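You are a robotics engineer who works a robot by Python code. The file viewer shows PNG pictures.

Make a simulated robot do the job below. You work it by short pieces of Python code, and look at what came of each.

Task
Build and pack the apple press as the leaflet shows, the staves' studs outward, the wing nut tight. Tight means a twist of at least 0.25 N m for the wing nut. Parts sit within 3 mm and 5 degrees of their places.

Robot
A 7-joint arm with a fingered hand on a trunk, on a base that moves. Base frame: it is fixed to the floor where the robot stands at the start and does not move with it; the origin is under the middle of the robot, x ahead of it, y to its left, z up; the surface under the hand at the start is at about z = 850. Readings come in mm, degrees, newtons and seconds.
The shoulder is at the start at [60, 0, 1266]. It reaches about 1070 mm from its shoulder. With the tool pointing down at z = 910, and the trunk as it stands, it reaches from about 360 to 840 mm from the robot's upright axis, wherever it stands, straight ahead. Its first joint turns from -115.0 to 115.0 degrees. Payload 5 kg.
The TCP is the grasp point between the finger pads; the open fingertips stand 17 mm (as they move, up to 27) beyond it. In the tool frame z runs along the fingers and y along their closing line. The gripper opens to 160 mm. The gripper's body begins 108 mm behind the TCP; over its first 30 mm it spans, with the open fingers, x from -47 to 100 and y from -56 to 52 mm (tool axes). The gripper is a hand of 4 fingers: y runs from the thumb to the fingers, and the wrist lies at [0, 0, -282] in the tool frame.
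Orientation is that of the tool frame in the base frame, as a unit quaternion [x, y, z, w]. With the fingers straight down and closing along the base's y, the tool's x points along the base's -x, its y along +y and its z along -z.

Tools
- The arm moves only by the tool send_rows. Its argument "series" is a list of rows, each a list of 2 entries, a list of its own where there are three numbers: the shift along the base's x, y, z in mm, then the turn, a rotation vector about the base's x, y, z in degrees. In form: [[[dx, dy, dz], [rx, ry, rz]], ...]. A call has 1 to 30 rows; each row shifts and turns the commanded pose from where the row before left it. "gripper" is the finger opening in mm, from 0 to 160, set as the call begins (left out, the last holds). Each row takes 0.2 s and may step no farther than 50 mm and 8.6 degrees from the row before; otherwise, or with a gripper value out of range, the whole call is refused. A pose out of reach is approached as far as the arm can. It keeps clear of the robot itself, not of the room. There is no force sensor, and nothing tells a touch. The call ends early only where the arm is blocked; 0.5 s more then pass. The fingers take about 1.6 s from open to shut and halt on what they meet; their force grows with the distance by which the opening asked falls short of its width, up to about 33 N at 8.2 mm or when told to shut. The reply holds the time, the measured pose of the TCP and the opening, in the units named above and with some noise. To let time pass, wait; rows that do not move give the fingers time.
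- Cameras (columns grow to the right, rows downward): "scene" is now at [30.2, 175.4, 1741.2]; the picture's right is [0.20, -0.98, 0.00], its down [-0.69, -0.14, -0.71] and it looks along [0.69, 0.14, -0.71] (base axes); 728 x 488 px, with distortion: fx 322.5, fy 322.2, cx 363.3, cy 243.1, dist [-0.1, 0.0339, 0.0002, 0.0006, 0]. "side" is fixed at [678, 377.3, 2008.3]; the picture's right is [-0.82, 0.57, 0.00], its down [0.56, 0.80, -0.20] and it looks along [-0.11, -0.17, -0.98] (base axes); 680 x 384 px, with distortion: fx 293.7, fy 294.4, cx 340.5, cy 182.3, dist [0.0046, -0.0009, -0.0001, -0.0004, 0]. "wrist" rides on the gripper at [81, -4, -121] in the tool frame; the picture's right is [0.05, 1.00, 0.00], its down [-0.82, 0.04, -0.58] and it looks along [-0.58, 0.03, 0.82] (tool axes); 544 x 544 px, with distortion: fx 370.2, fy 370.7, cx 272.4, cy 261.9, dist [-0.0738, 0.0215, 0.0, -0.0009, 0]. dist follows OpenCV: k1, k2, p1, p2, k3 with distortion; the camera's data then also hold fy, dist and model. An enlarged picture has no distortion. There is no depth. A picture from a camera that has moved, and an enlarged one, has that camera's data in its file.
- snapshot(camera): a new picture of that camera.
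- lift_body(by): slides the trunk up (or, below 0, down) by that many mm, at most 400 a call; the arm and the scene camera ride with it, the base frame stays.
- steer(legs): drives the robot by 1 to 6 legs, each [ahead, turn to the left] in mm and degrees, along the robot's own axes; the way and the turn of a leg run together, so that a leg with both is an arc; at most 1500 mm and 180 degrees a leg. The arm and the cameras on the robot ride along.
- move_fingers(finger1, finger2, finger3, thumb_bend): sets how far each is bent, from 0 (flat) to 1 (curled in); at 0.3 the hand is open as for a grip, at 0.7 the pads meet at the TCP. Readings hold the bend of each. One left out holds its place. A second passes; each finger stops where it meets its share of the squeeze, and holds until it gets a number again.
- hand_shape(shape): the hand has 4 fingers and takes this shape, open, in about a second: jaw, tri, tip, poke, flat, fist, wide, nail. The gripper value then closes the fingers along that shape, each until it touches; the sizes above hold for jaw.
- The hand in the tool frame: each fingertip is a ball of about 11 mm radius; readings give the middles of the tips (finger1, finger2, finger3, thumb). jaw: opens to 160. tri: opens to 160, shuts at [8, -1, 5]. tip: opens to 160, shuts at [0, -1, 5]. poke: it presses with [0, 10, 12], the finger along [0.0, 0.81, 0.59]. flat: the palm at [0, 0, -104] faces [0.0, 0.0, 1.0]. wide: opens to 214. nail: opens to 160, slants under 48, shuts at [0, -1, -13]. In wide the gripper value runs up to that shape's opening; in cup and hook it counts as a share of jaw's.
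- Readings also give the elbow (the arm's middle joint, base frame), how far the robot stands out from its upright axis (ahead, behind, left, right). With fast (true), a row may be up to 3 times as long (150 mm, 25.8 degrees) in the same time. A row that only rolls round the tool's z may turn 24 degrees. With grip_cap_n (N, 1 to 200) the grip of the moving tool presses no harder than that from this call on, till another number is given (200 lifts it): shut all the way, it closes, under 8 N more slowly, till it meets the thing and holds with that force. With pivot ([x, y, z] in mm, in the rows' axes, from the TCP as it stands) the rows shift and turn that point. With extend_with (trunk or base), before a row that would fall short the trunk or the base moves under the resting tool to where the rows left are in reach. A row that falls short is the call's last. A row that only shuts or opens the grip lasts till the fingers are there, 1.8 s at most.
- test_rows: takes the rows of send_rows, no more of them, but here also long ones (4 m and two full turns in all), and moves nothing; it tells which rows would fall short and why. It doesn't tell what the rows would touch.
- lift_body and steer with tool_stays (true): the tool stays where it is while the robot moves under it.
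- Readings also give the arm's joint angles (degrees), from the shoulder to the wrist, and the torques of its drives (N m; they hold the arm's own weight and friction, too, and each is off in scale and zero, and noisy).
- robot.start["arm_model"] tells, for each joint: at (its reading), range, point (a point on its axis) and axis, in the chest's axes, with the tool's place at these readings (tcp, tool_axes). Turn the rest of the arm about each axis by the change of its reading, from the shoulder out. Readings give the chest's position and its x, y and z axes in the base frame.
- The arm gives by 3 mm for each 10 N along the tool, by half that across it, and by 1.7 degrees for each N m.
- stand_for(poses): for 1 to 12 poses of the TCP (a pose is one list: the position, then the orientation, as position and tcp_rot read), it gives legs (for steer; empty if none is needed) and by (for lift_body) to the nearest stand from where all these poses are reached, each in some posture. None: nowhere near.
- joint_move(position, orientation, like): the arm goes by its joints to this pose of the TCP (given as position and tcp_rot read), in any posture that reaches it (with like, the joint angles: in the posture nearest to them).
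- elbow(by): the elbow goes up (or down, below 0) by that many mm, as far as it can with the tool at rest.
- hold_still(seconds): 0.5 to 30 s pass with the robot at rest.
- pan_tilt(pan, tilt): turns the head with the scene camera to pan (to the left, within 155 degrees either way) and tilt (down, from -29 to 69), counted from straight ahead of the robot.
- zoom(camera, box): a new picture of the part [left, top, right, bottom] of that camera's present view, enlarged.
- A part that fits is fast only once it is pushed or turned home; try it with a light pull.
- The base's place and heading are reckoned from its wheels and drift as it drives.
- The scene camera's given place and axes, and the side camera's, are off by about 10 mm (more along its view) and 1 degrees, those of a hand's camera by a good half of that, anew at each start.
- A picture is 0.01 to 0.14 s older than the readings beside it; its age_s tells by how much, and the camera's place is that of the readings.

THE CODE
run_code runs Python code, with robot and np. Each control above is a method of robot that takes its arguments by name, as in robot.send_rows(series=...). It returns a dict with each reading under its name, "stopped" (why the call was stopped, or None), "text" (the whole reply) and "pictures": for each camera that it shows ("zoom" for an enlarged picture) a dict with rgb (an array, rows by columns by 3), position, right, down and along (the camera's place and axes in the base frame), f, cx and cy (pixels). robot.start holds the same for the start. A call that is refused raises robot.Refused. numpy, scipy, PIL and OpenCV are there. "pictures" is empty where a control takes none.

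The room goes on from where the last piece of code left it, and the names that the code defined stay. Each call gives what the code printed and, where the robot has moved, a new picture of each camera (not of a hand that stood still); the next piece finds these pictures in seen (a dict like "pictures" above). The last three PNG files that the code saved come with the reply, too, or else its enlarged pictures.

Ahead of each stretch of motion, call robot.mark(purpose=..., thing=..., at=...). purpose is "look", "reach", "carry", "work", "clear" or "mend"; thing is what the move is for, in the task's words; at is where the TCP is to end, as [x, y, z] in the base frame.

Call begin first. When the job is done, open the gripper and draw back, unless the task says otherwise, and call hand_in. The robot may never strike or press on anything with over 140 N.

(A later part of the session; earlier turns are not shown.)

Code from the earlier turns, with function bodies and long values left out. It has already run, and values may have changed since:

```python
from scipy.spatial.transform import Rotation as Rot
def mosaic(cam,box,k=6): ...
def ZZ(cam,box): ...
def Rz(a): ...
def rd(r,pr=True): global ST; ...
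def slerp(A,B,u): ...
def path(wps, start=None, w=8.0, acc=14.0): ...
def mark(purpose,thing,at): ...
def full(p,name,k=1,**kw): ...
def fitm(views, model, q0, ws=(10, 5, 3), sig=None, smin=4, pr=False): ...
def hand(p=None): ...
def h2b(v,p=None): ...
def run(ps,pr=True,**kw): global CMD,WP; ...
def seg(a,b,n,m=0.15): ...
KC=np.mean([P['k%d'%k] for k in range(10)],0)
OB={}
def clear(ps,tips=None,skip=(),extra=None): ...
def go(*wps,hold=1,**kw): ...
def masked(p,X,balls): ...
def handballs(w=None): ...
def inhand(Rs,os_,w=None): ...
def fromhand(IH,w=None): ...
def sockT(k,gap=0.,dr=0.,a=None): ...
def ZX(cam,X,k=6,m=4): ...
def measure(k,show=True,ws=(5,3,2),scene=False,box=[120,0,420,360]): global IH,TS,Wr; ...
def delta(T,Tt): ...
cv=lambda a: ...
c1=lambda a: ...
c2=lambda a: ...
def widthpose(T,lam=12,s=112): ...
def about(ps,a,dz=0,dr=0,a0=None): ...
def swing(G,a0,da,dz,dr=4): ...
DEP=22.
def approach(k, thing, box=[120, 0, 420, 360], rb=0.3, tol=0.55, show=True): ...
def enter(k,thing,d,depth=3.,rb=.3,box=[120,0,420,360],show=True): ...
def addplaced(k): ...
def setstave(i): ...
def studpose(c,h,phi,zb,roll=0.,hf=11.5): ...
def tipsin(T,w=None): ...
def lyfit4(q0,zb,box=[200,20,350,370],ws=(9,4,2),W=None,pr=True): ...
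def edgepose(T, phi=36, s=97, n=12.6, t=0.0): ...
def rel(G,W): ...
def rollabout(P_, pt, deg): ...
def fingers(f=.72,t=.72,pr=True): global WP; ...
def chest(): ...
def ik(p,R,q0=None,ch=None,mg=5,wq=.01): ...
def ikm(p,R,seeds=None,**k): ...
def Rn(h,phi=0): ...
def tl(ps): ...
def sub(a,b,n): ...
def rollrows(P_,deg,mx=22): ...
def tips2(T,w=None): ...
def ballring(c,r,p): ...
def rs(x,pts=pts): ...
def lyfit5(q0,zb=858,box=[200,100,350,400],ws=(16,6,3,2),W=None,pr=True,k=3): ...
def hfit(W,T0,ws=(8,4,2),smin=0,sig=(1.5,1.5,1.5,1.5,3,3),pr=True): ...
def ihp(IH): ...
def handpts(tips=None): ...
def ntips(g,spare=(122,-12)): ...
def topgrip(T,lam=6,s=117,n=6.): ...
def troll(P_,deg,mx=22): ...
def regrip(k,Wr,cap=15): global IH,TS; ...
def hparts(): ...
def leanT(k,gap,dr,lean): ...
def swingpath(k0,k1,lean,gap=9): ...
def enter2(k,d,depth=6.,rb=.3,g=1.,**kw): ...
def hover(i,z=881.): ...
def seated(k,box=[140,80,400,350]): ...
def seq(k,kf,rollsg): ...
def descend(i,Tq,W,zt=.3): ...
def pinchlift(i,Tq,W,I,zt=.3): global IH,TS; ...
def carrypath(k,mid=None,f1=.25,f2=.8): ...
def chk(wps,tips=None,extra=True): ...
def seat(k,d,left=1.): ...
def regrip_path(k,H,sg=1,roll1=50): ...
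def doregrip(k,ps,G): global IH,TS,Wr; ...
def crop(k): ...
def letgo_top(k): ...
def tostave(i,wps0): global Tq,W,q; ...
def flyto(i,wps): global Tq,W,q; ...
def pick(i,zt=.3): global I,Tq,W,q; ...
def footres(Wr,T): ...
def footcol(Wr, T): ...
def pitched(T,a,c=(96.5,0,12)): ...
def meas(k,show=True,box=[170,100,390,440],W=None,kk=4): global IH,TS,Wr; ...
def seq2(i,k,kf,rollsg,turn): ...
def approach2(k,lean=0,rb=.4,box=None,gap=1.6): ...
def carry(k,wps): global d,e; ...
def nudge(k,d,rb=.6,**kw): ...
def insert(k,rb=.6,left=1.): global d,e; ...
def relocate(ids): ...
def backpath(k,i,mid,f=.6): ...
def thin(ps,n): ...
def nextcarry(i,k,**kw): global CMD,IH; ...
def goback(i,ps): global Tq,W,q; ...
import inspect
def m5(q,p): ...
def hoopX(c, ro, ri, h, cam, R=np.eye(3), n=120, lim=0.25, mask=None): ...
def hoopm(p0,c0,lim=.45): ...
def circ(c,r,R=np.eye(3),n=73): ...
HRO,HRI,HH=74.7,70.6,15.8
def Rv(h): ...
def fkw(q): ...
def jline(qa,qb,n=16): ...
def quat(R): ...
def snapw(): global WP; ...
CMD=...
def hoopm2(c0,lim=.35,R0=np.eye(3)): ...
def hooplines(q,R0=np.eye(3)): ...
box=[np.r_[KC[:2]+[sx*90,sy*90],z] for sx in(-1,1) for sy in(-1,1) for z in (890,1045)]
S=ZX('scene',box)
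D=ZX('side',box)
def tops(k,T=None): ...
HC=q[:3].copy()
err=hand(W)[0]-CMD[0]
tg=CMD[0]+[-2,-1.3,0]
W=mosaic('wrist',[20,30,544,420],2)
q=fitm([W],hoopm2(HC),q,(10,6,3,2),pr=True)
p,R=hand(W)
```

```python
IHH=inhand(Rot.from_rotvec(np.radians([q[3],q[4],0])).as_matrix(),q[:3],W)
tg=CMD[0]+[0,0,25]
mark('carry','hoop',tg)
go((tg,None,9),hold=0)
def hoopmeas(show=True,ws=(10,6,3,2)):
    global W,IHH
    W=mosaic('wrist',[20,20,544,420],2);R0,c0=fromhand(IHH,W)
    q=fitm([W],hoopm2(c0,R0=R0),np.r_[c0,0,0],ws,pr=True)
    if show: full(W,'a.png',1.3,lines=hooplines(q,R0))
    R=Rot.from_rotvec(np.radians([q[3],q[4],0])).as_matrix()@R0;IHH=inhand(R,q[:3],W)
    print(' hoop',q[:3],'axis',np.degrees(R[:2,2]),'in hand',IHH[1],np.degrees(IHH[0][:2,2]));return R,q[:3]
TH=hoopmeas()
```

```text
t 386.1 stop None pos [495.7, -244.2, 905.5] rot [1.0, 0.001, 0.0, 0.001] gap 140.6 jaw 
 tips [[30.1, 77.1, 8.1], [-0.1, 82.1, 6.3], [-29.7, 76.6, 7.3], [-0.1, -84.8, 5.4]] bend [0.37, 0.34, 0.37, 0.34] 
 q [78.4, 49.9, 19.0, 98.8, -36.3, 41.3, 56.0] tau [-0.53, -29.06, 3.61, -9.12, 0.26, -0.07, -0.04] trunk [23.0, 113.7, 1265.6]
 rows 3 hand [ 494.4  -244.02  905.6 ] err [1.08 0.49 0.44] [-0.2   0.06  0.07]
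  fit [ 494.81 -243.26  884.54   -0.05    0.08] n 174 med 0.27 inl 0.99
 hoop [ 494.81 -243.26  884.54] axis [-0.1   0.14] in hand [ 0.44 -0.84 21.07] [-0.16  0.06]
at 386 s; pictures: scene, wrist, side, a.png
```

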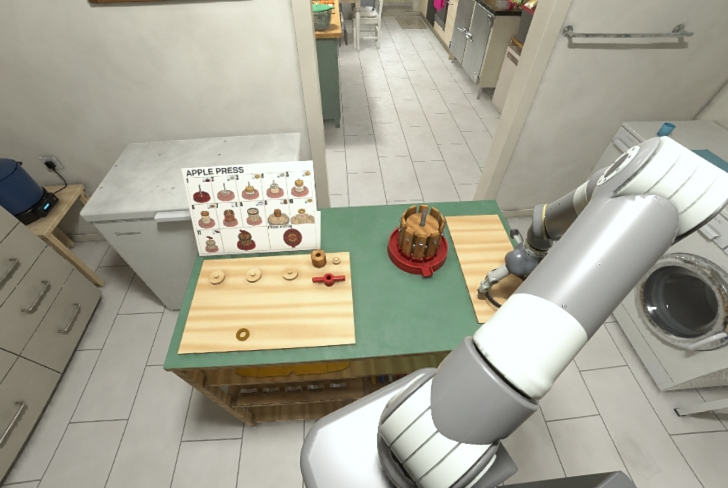

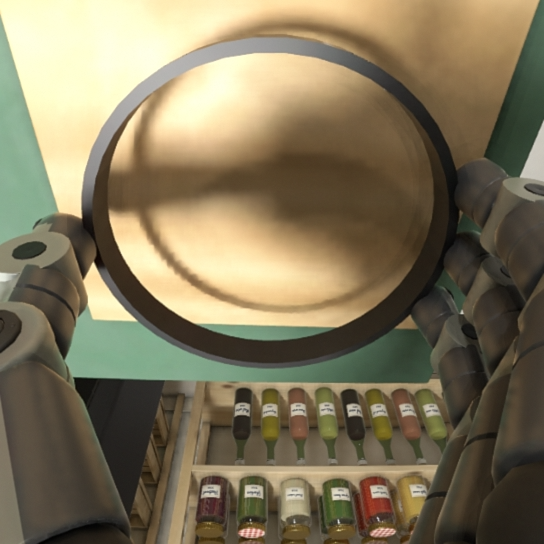

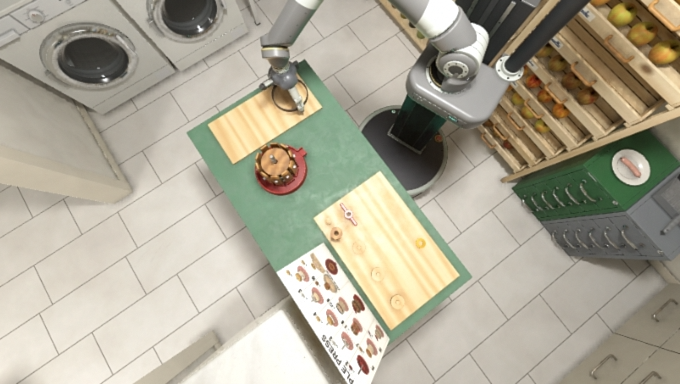

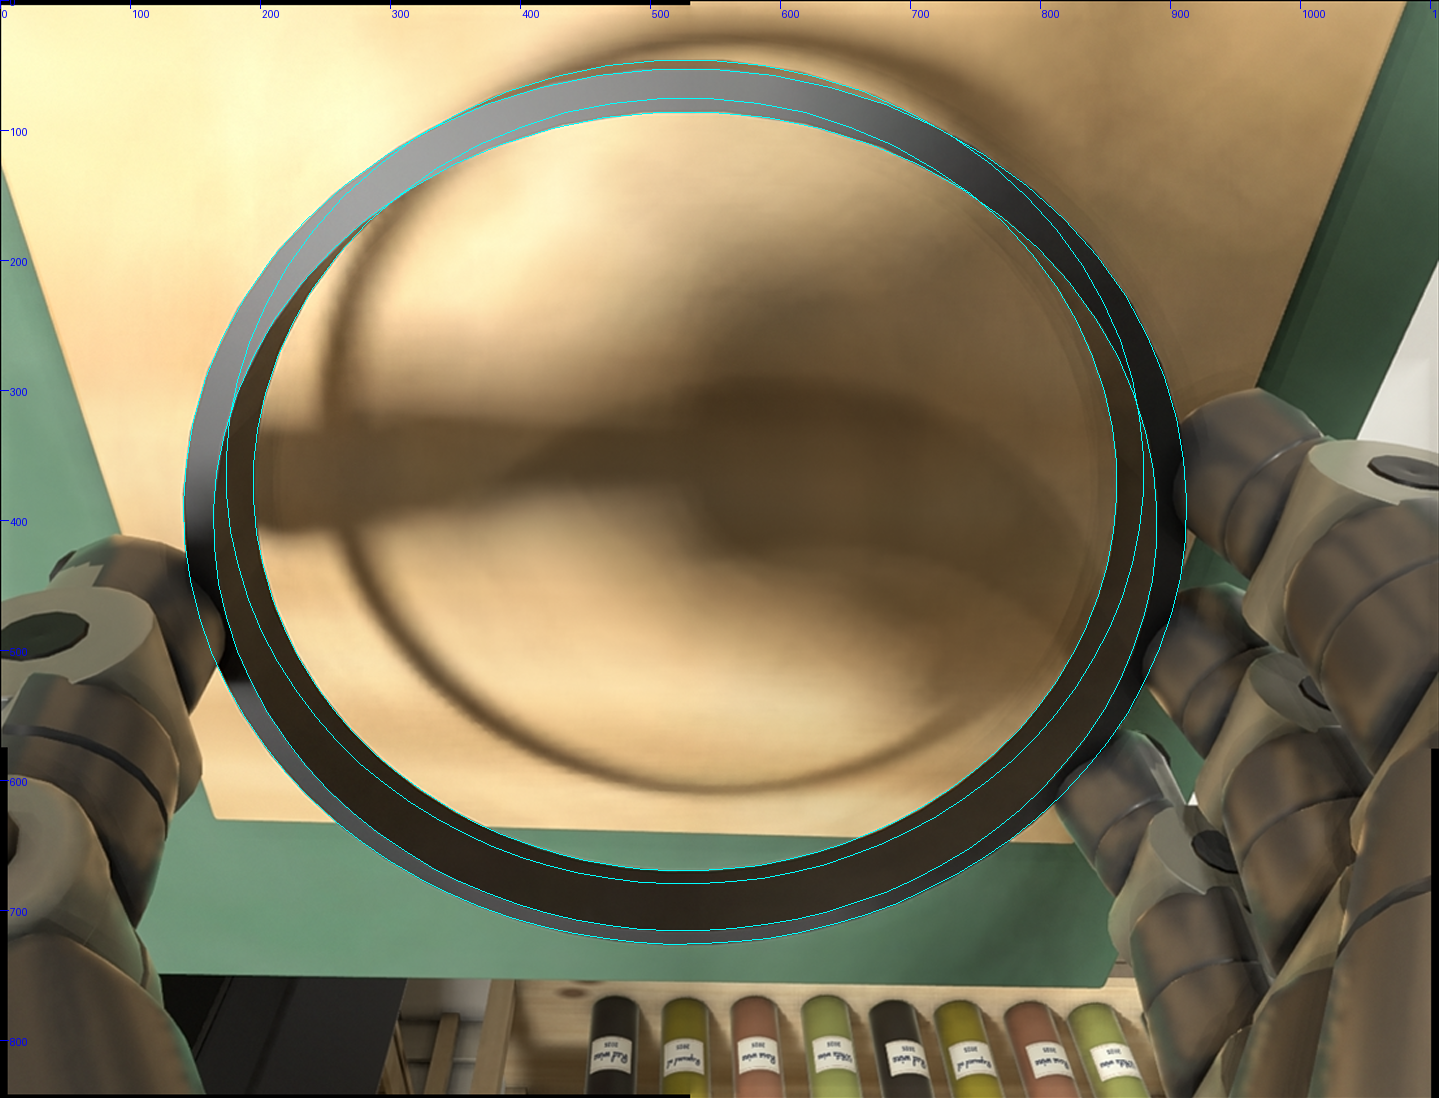

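```python
def hoopballs(IH):
    a=np.linspace(0,2*np.pi,48,endpoint=False);X=np.r_[np.c_[72.6*np.cos(a),72.6*np.sin(a),0*a+2.2],np.c_[72.6*np.cos(a),72.6*np.sin(a),0*a+13.6]]
    return np.c_[X@IH[0].T+IH[1],np.full(len(X),2.2)]
OB.pop('hoop',None)
Rt=Rv(10)
tg=np.r_[KC[:2],1012.]-Rt@IHH[1]-[1.5,0,0]
u=(tg-CMD[0])*[1,1,0];u/=np.linalg.norm(u)
wps=[(CMD[0]+u*70+[0,0,195],slerp(CMD[1],Rt,.4),40,110),(tg+[0,0,66],Rt,30,45),(tg,Rt,14)]
ps=path(wps);clear(ps[:-4],extra=hoopballs(IHH));clear(ps,extra=hoopballs(IHH))
print([(round(float(np.linalg.norm(p[:2]-KC[:2]))),round(float(p[2]-21))) for p,R in ps])
t=tl(ps);print(t[:60])
```

```text
clear 14 {}
clear 18 {'pl8': (7.0, 17, [52.0, 51.0, 19.0]), 'pl0': (7.0, 17, [73.0, -1.0, 19.0]), 'pl7': (7.1, 17, [10.0, 71.0, 19.0]), 'pl9': (7.2, 17, [71.0, 18.0, 19.0]), 'pl1': (7.2, 17, [37.0, -64.0, 19.0]), 'pl6': (7.5, 17, [-57.0, 43.0, 19.0]), 'pl2': (7.6, 17, [-9.0, -73.0, 19.0]), 'pl5': (7.7, 17, [-72.0, -1.0, 19.0]), 'pl4': (7.8, 17, [-57.0, -45.0, 19.0]), 'pl3': (7.9, 17, [-18.0, -71.0, 19.0])}
[(314, 897), (305, 923), (292, 959), (278, 995), (259, 1027), (234, 1052), (205, 1068), (174, 1076), (144, 1079), (115, 1079), (85, 1078), (56, 1078), (28, 1076), (9, 1066), (2, 1050), (2, 1037), (2, 1023), (2, 1012)]
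every row is in reach
fingertips at the last pose, as now be
at 386 s; pictures: scene, wrist, side
```

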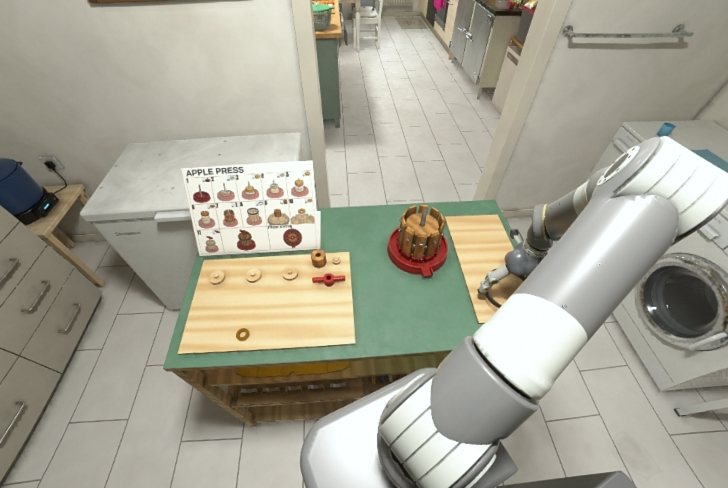

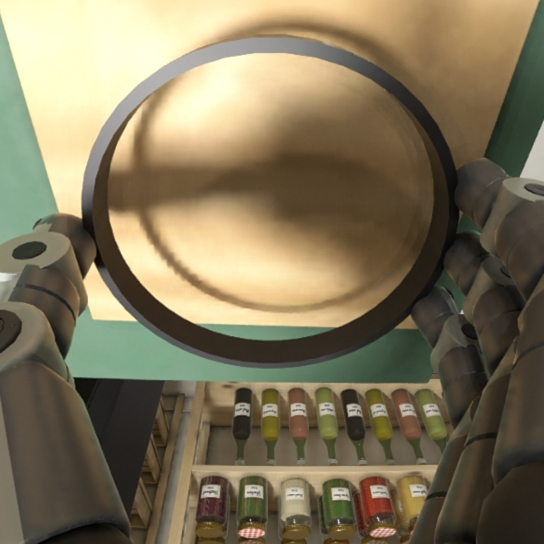

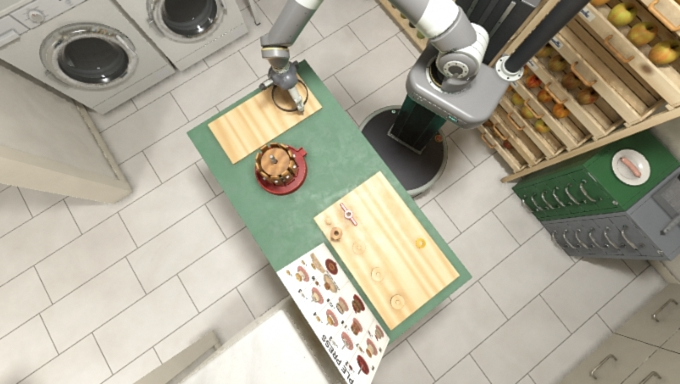

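```python
mark('carry','hoop',tg);run(ps+[ps[-1]])
TH=hoopmeas(show=False)
def topsX(ks=range(10),n=6):
    X=[];T=[]
    for k in ks:
        L=tops(k)
        for a,b,m in [(L[0],L[1],n),(L[2],L[3],n),(L[1],L[2],2),(L[3],L[4],2)]:
            x,t=seg(a,b,m,.25);X.append(x);T.append(t)
    return np.concatenate(X),np.concatenate(T)
def ringfit(W,q0=(0,0,0,0),ws=(10,6,3,2),ks=range(10),hide=None):
    X,T=topsX(ks);ok=masked(W,X,handballs(W) if hide is None else np.r_[handballs(W),hide]);c=np.r_[KC[:2],1005.5];U=X[ok]-c;T=T[ok]
    m=lambda q,p:(U@Rz(q[3]).T+c+q[:3],T@Rz(q[3]).T)
    q=fitm([W],m,q0,ws,sig=np.array([3,3,3,.7]),smin=2,pr=True);return q,[(tops(k)-c)@Rz(q[3]).T+c+q[:3] for k in ks]
qr,L=ringfit(W)
full(W,'a.png',1.5,lines=L+hooplines(np.r_[TH[1],0,0],TH[0]))
print('hoop - ring',TH[1]-np.r_[KC[:2],1005.5]-qr[:3])
```

```text
t 390.2 stop None pos [698.4, -5.7, 1032.1] rot [0.996, 0.088, 0.0, 0.0] gap 139.7 jaw 
 tips [[30.1, 77.1, 8.1], [-0.1, 82.1, 6.3], [-29.7, 76.6, 7.3], [-0.1, -84.8, 5.4]] bend [0.37, 0.34, 0.37, 0.34] 
 q [51.9, 46.8, 27.0, 82.9, -41.4, 65.5, 64.5] tau [-0.63, -30.6, 4.79, -11.48, 0.2, -0.29, 0.07] trunk [22.9, 113.7, 1265.6]
 rows 19 hand [ 698.87   -6.89 1032.54] err [-0.54 -2.78 -0.53] [ 0.05 -0.04  0.05]
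  fit [ 699.21   -5.75 1011.57    0.12    0.  ] n 169 med 0.24 inl 0.99
 hoop [ 699.21   -5.75 1011.57] axis [-0.18 -0.26] in hand [ 0.52 -1.05 20.96] [-0.18  0.18]
  fit [-1.5  -1.52 -0.65 -0.17] n 129 med 0.34 inl 0.88
hoop - ring [-0.48 -1.02  6.73]
at 390 s; pictures: scene, wrist, side, a.png
```

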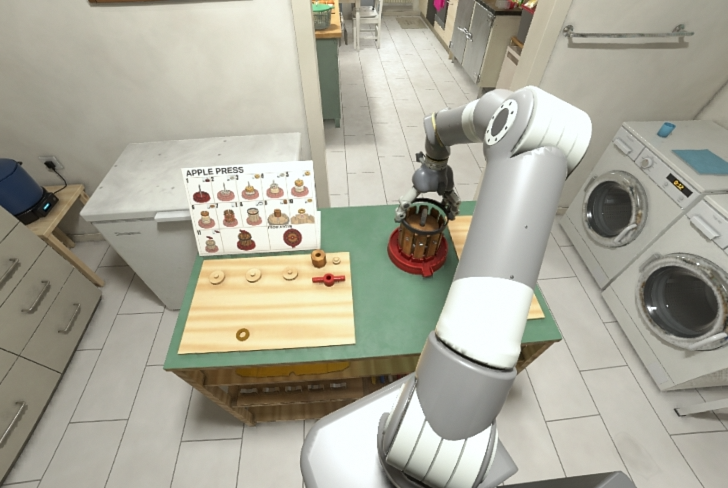

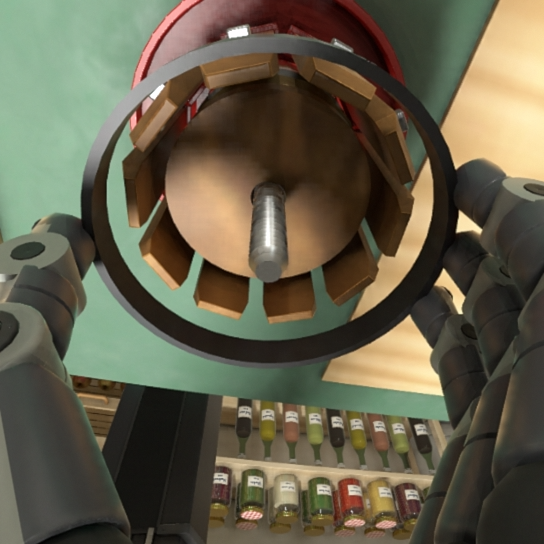

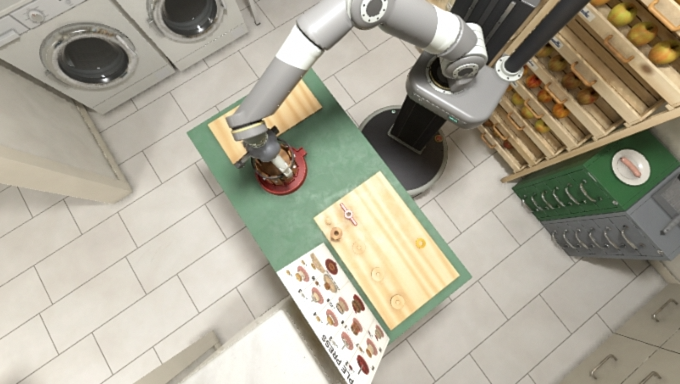

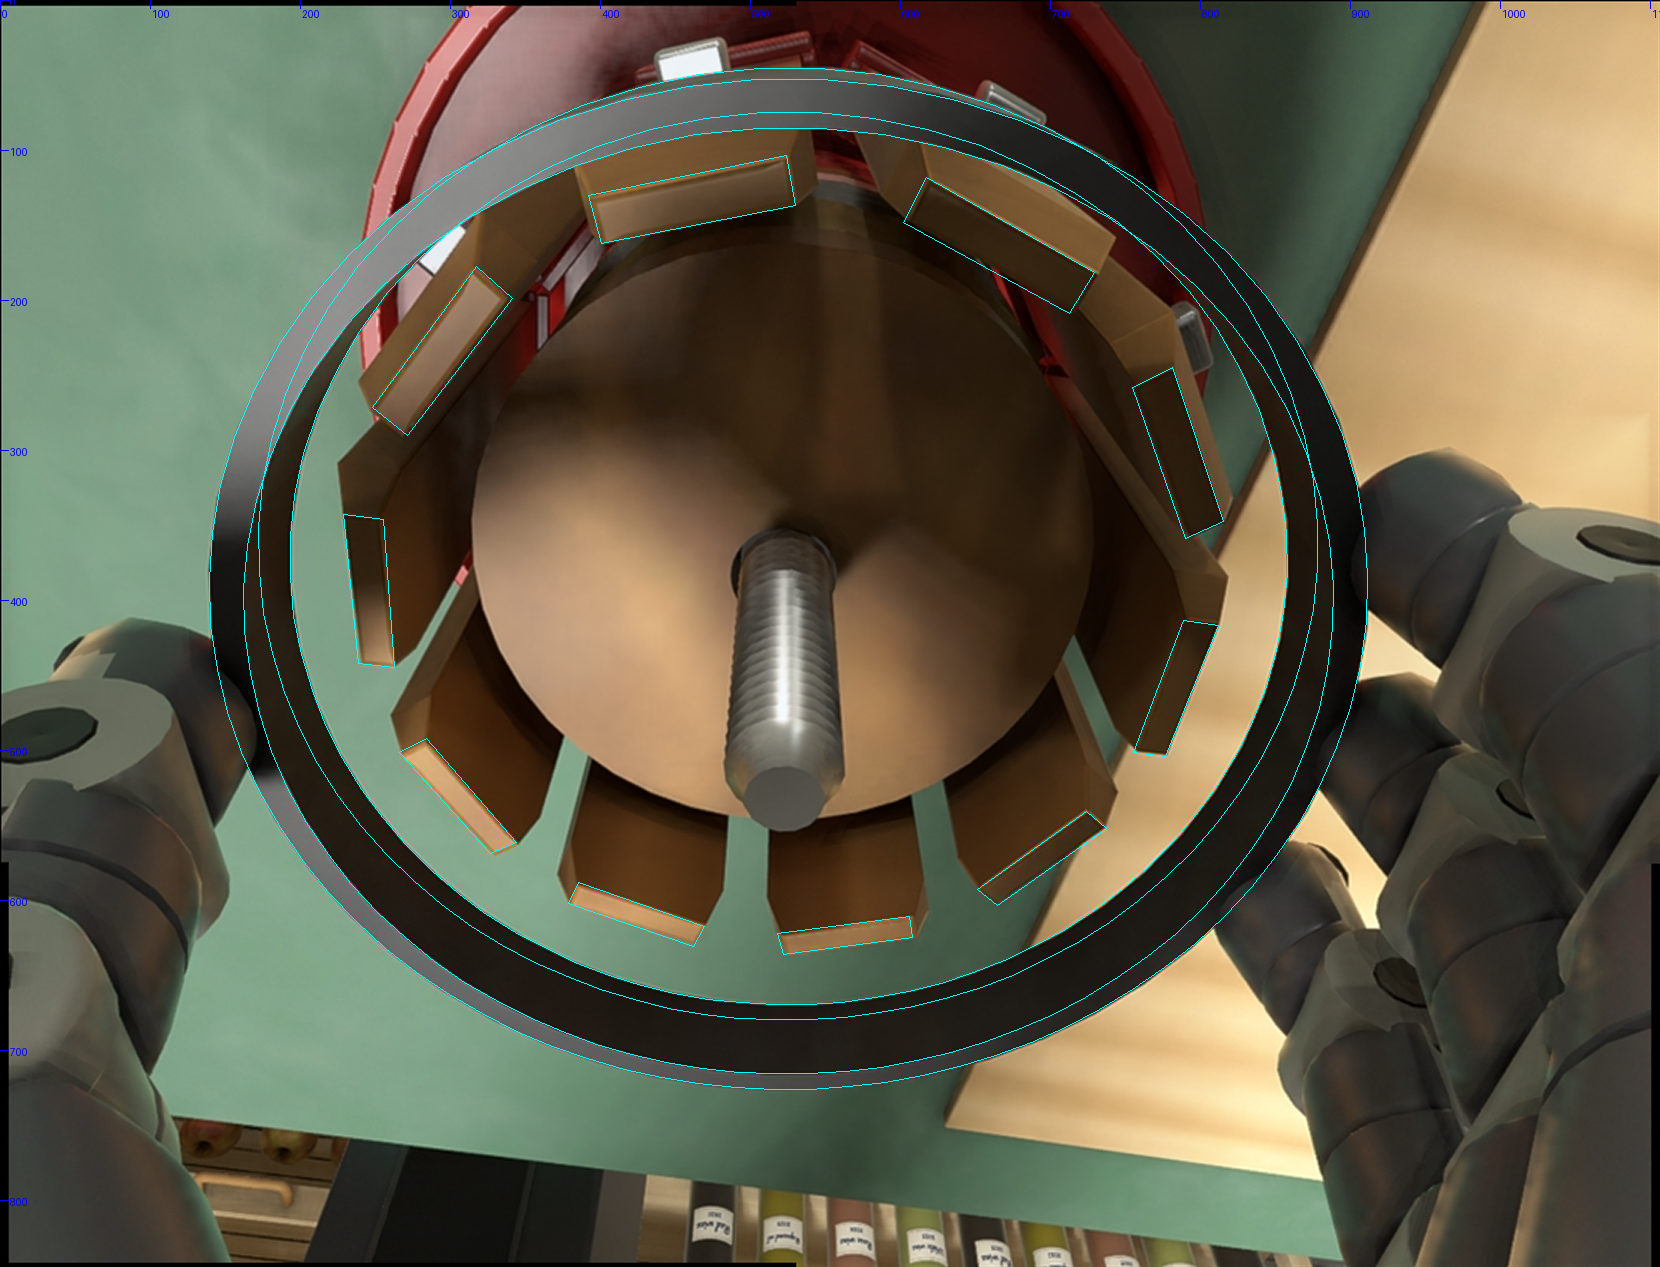

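```python
d=TH[1]-np.r_[KC[:2],1005.5]-qr[:3]
tg=CMD[0]-d*[1,.8,1]-[0,0,34.5]
mark('carry','hoop',tg)
go((np.r_[tg[:2],CMD[0][2]-6],None,6,2),(tg,None,6),hold=1)
TH=hoopmeas(show=False)
qr,L=ringfit(W,qr)
full(W,'a.png',1.5,lines=L+hooplines(np.r_[TH[1],0,0],TH[0]))
print('hoop - studs',TH[1]-np.r_[KC[:2],970]-qr[:3])
S=ZX('scene',box);full(S,'b.png',2)
```

```text
t 392.1 stop None pos [699.8, -3.2, 991.9] rot [0.996, 0.088, 0.0, 0.0] gap 139.7 jaw 
 tips [[30.1, 77.1, 8.1], [-0.1, 82.1, 6.3], [-29.7, 76.6, 7.3], [-0.1, -84.8, 5.4]] bend [0.37, 0.34, 0.37, 0.34] 
 q [50.8, 50.2, 25.5, 83.2, -41.2, 61.1, 66.8] tau [-0.37, -30.99, 4.72, -10.85, 0.17, -0.24, 0.1] trunk [22.8, 113.7, 1265.6]
 rows 8 hand [700.05  -3.37 992.11] err [ 0.16 -0.08  0.28] [ 0.13 -0.04  0.02]
  fit [700.45  -2.22 971.22   0.08  -0.01] n 67 med 0.3 inl 0.94
 hoop [700.45  -2.22 971.22] axis [-0.19 -0.42] in hand [ 0.57 -1.02 20.89] [-0.2   0.25]
  fit [-1.47  0.05 -0.58 -0.11] n 135 med 0.33 inl 0.84
hoop - studs [0.72 0.94 1.81]
at 392 s; pictures: scene, wrist, side, a.png, b.png
```

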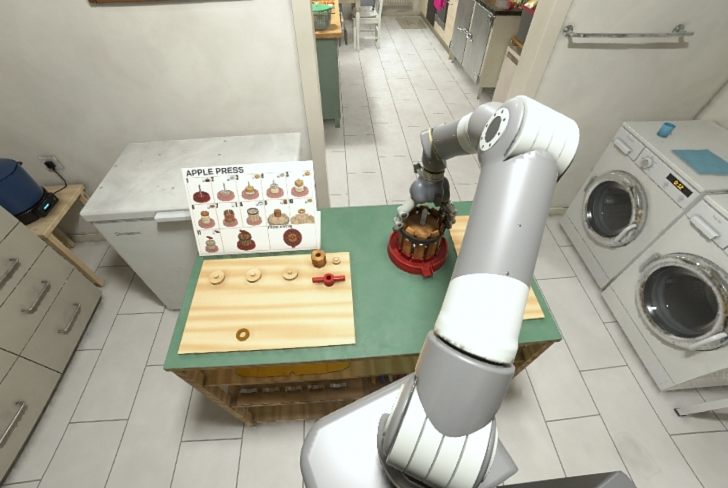

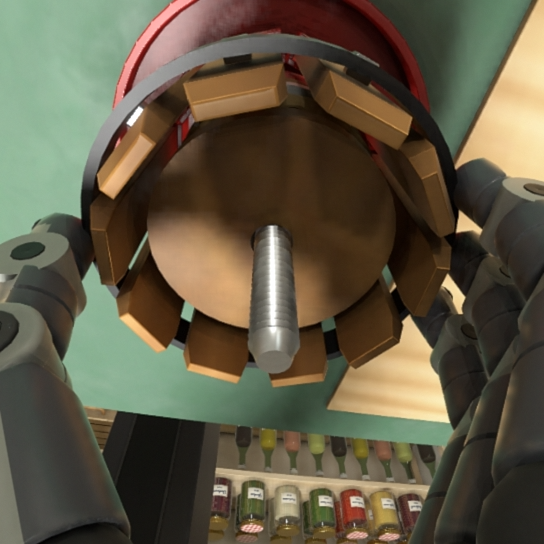

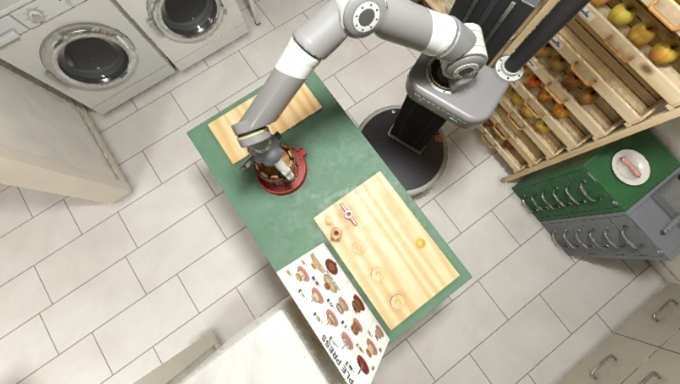

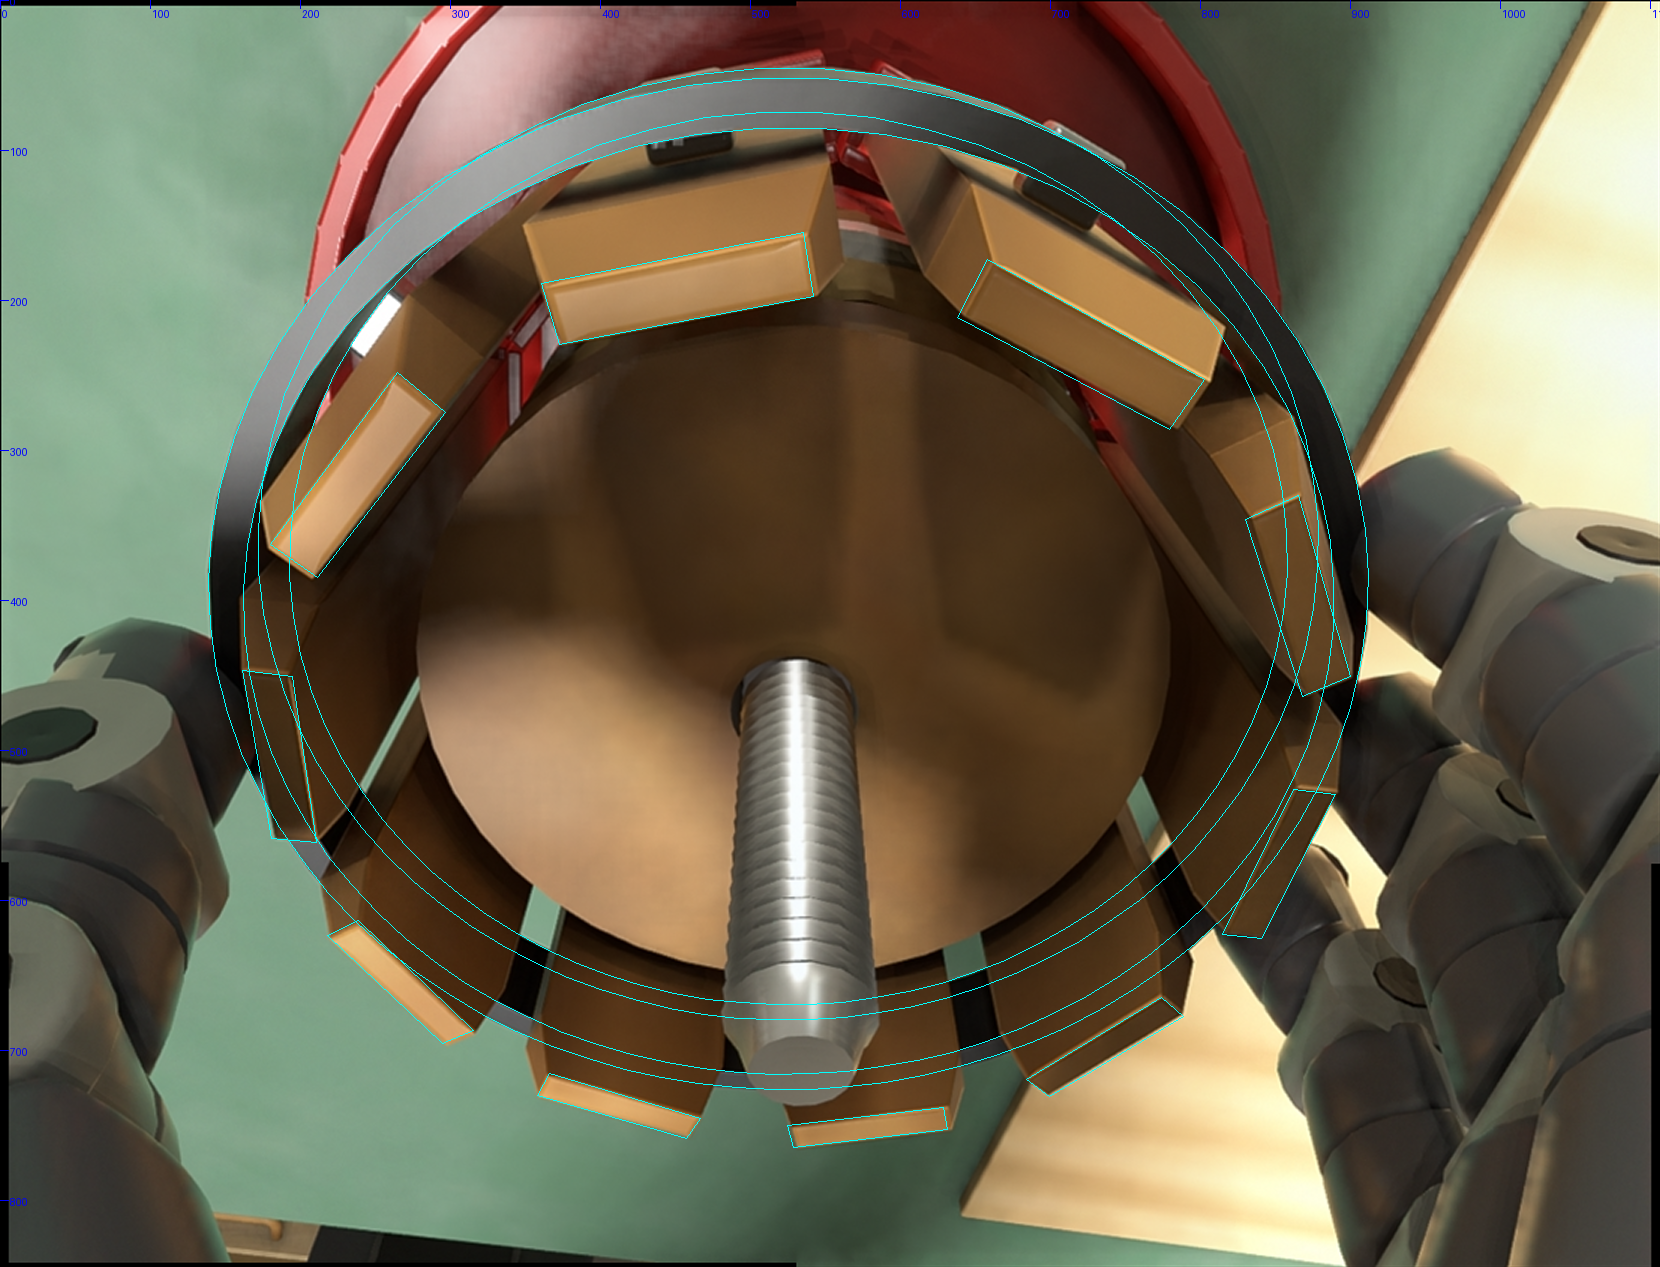

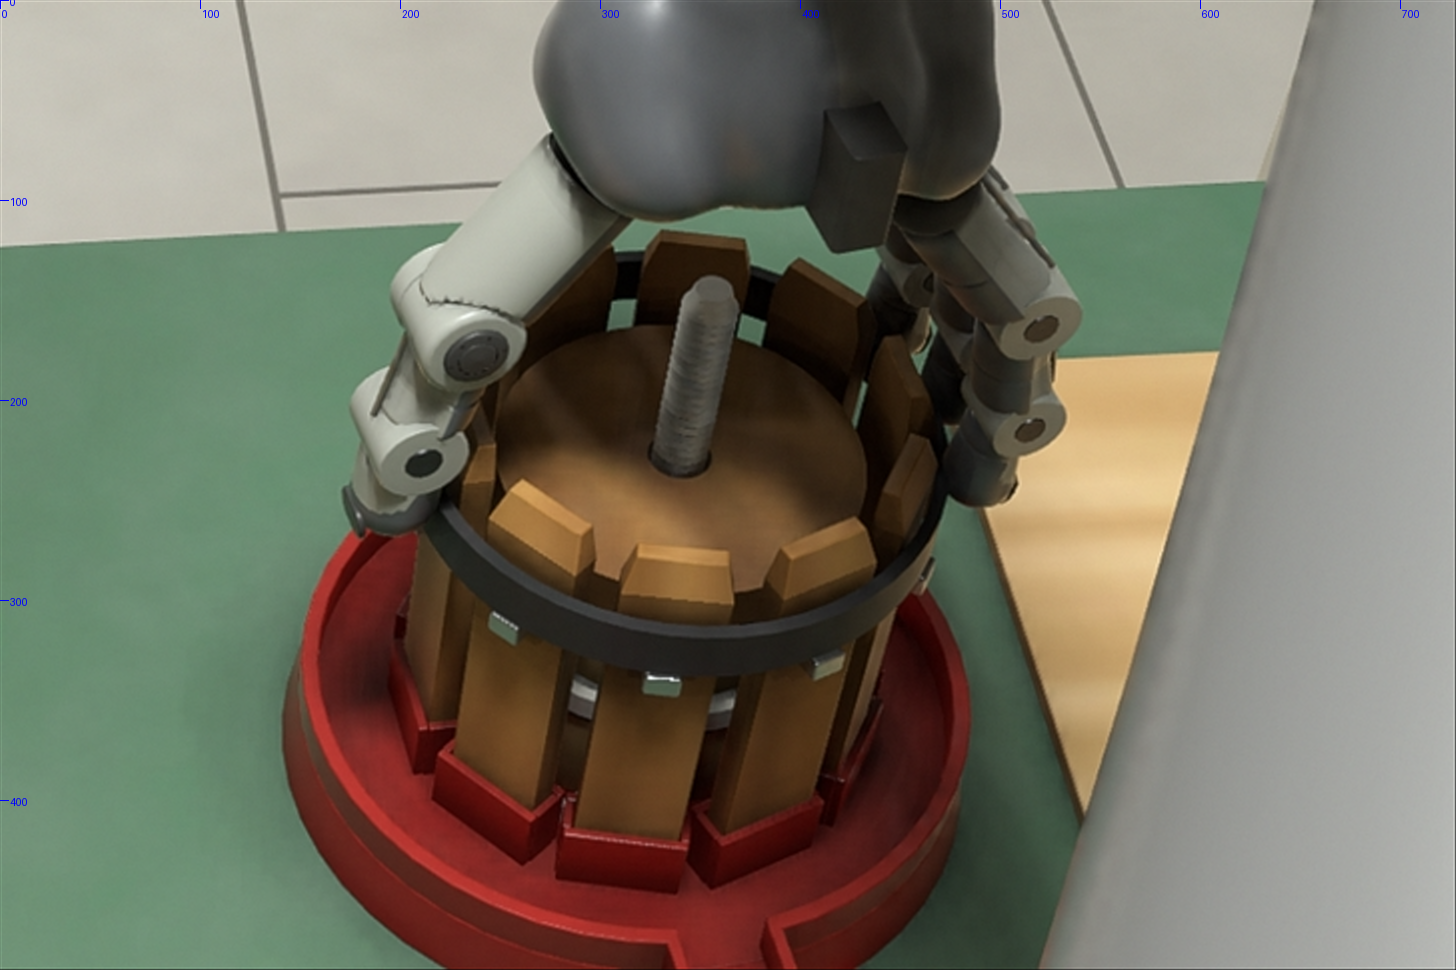

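```python
L=ZZ('scene',[262,218,322,256]); full(L,'a.png',2.4)
bx=[[640,305,858],[690,362,900],[560,245,858],[610,356,884],[690,250,858],[560,360,858]]
SB=ZX('scene',bx);DB=ZX('side',bx)
full(SB,'b.png',2);full(DB,'c.png',2.5)
```

```text
at 392 s; pictures: a.png, b.png, c.png
```

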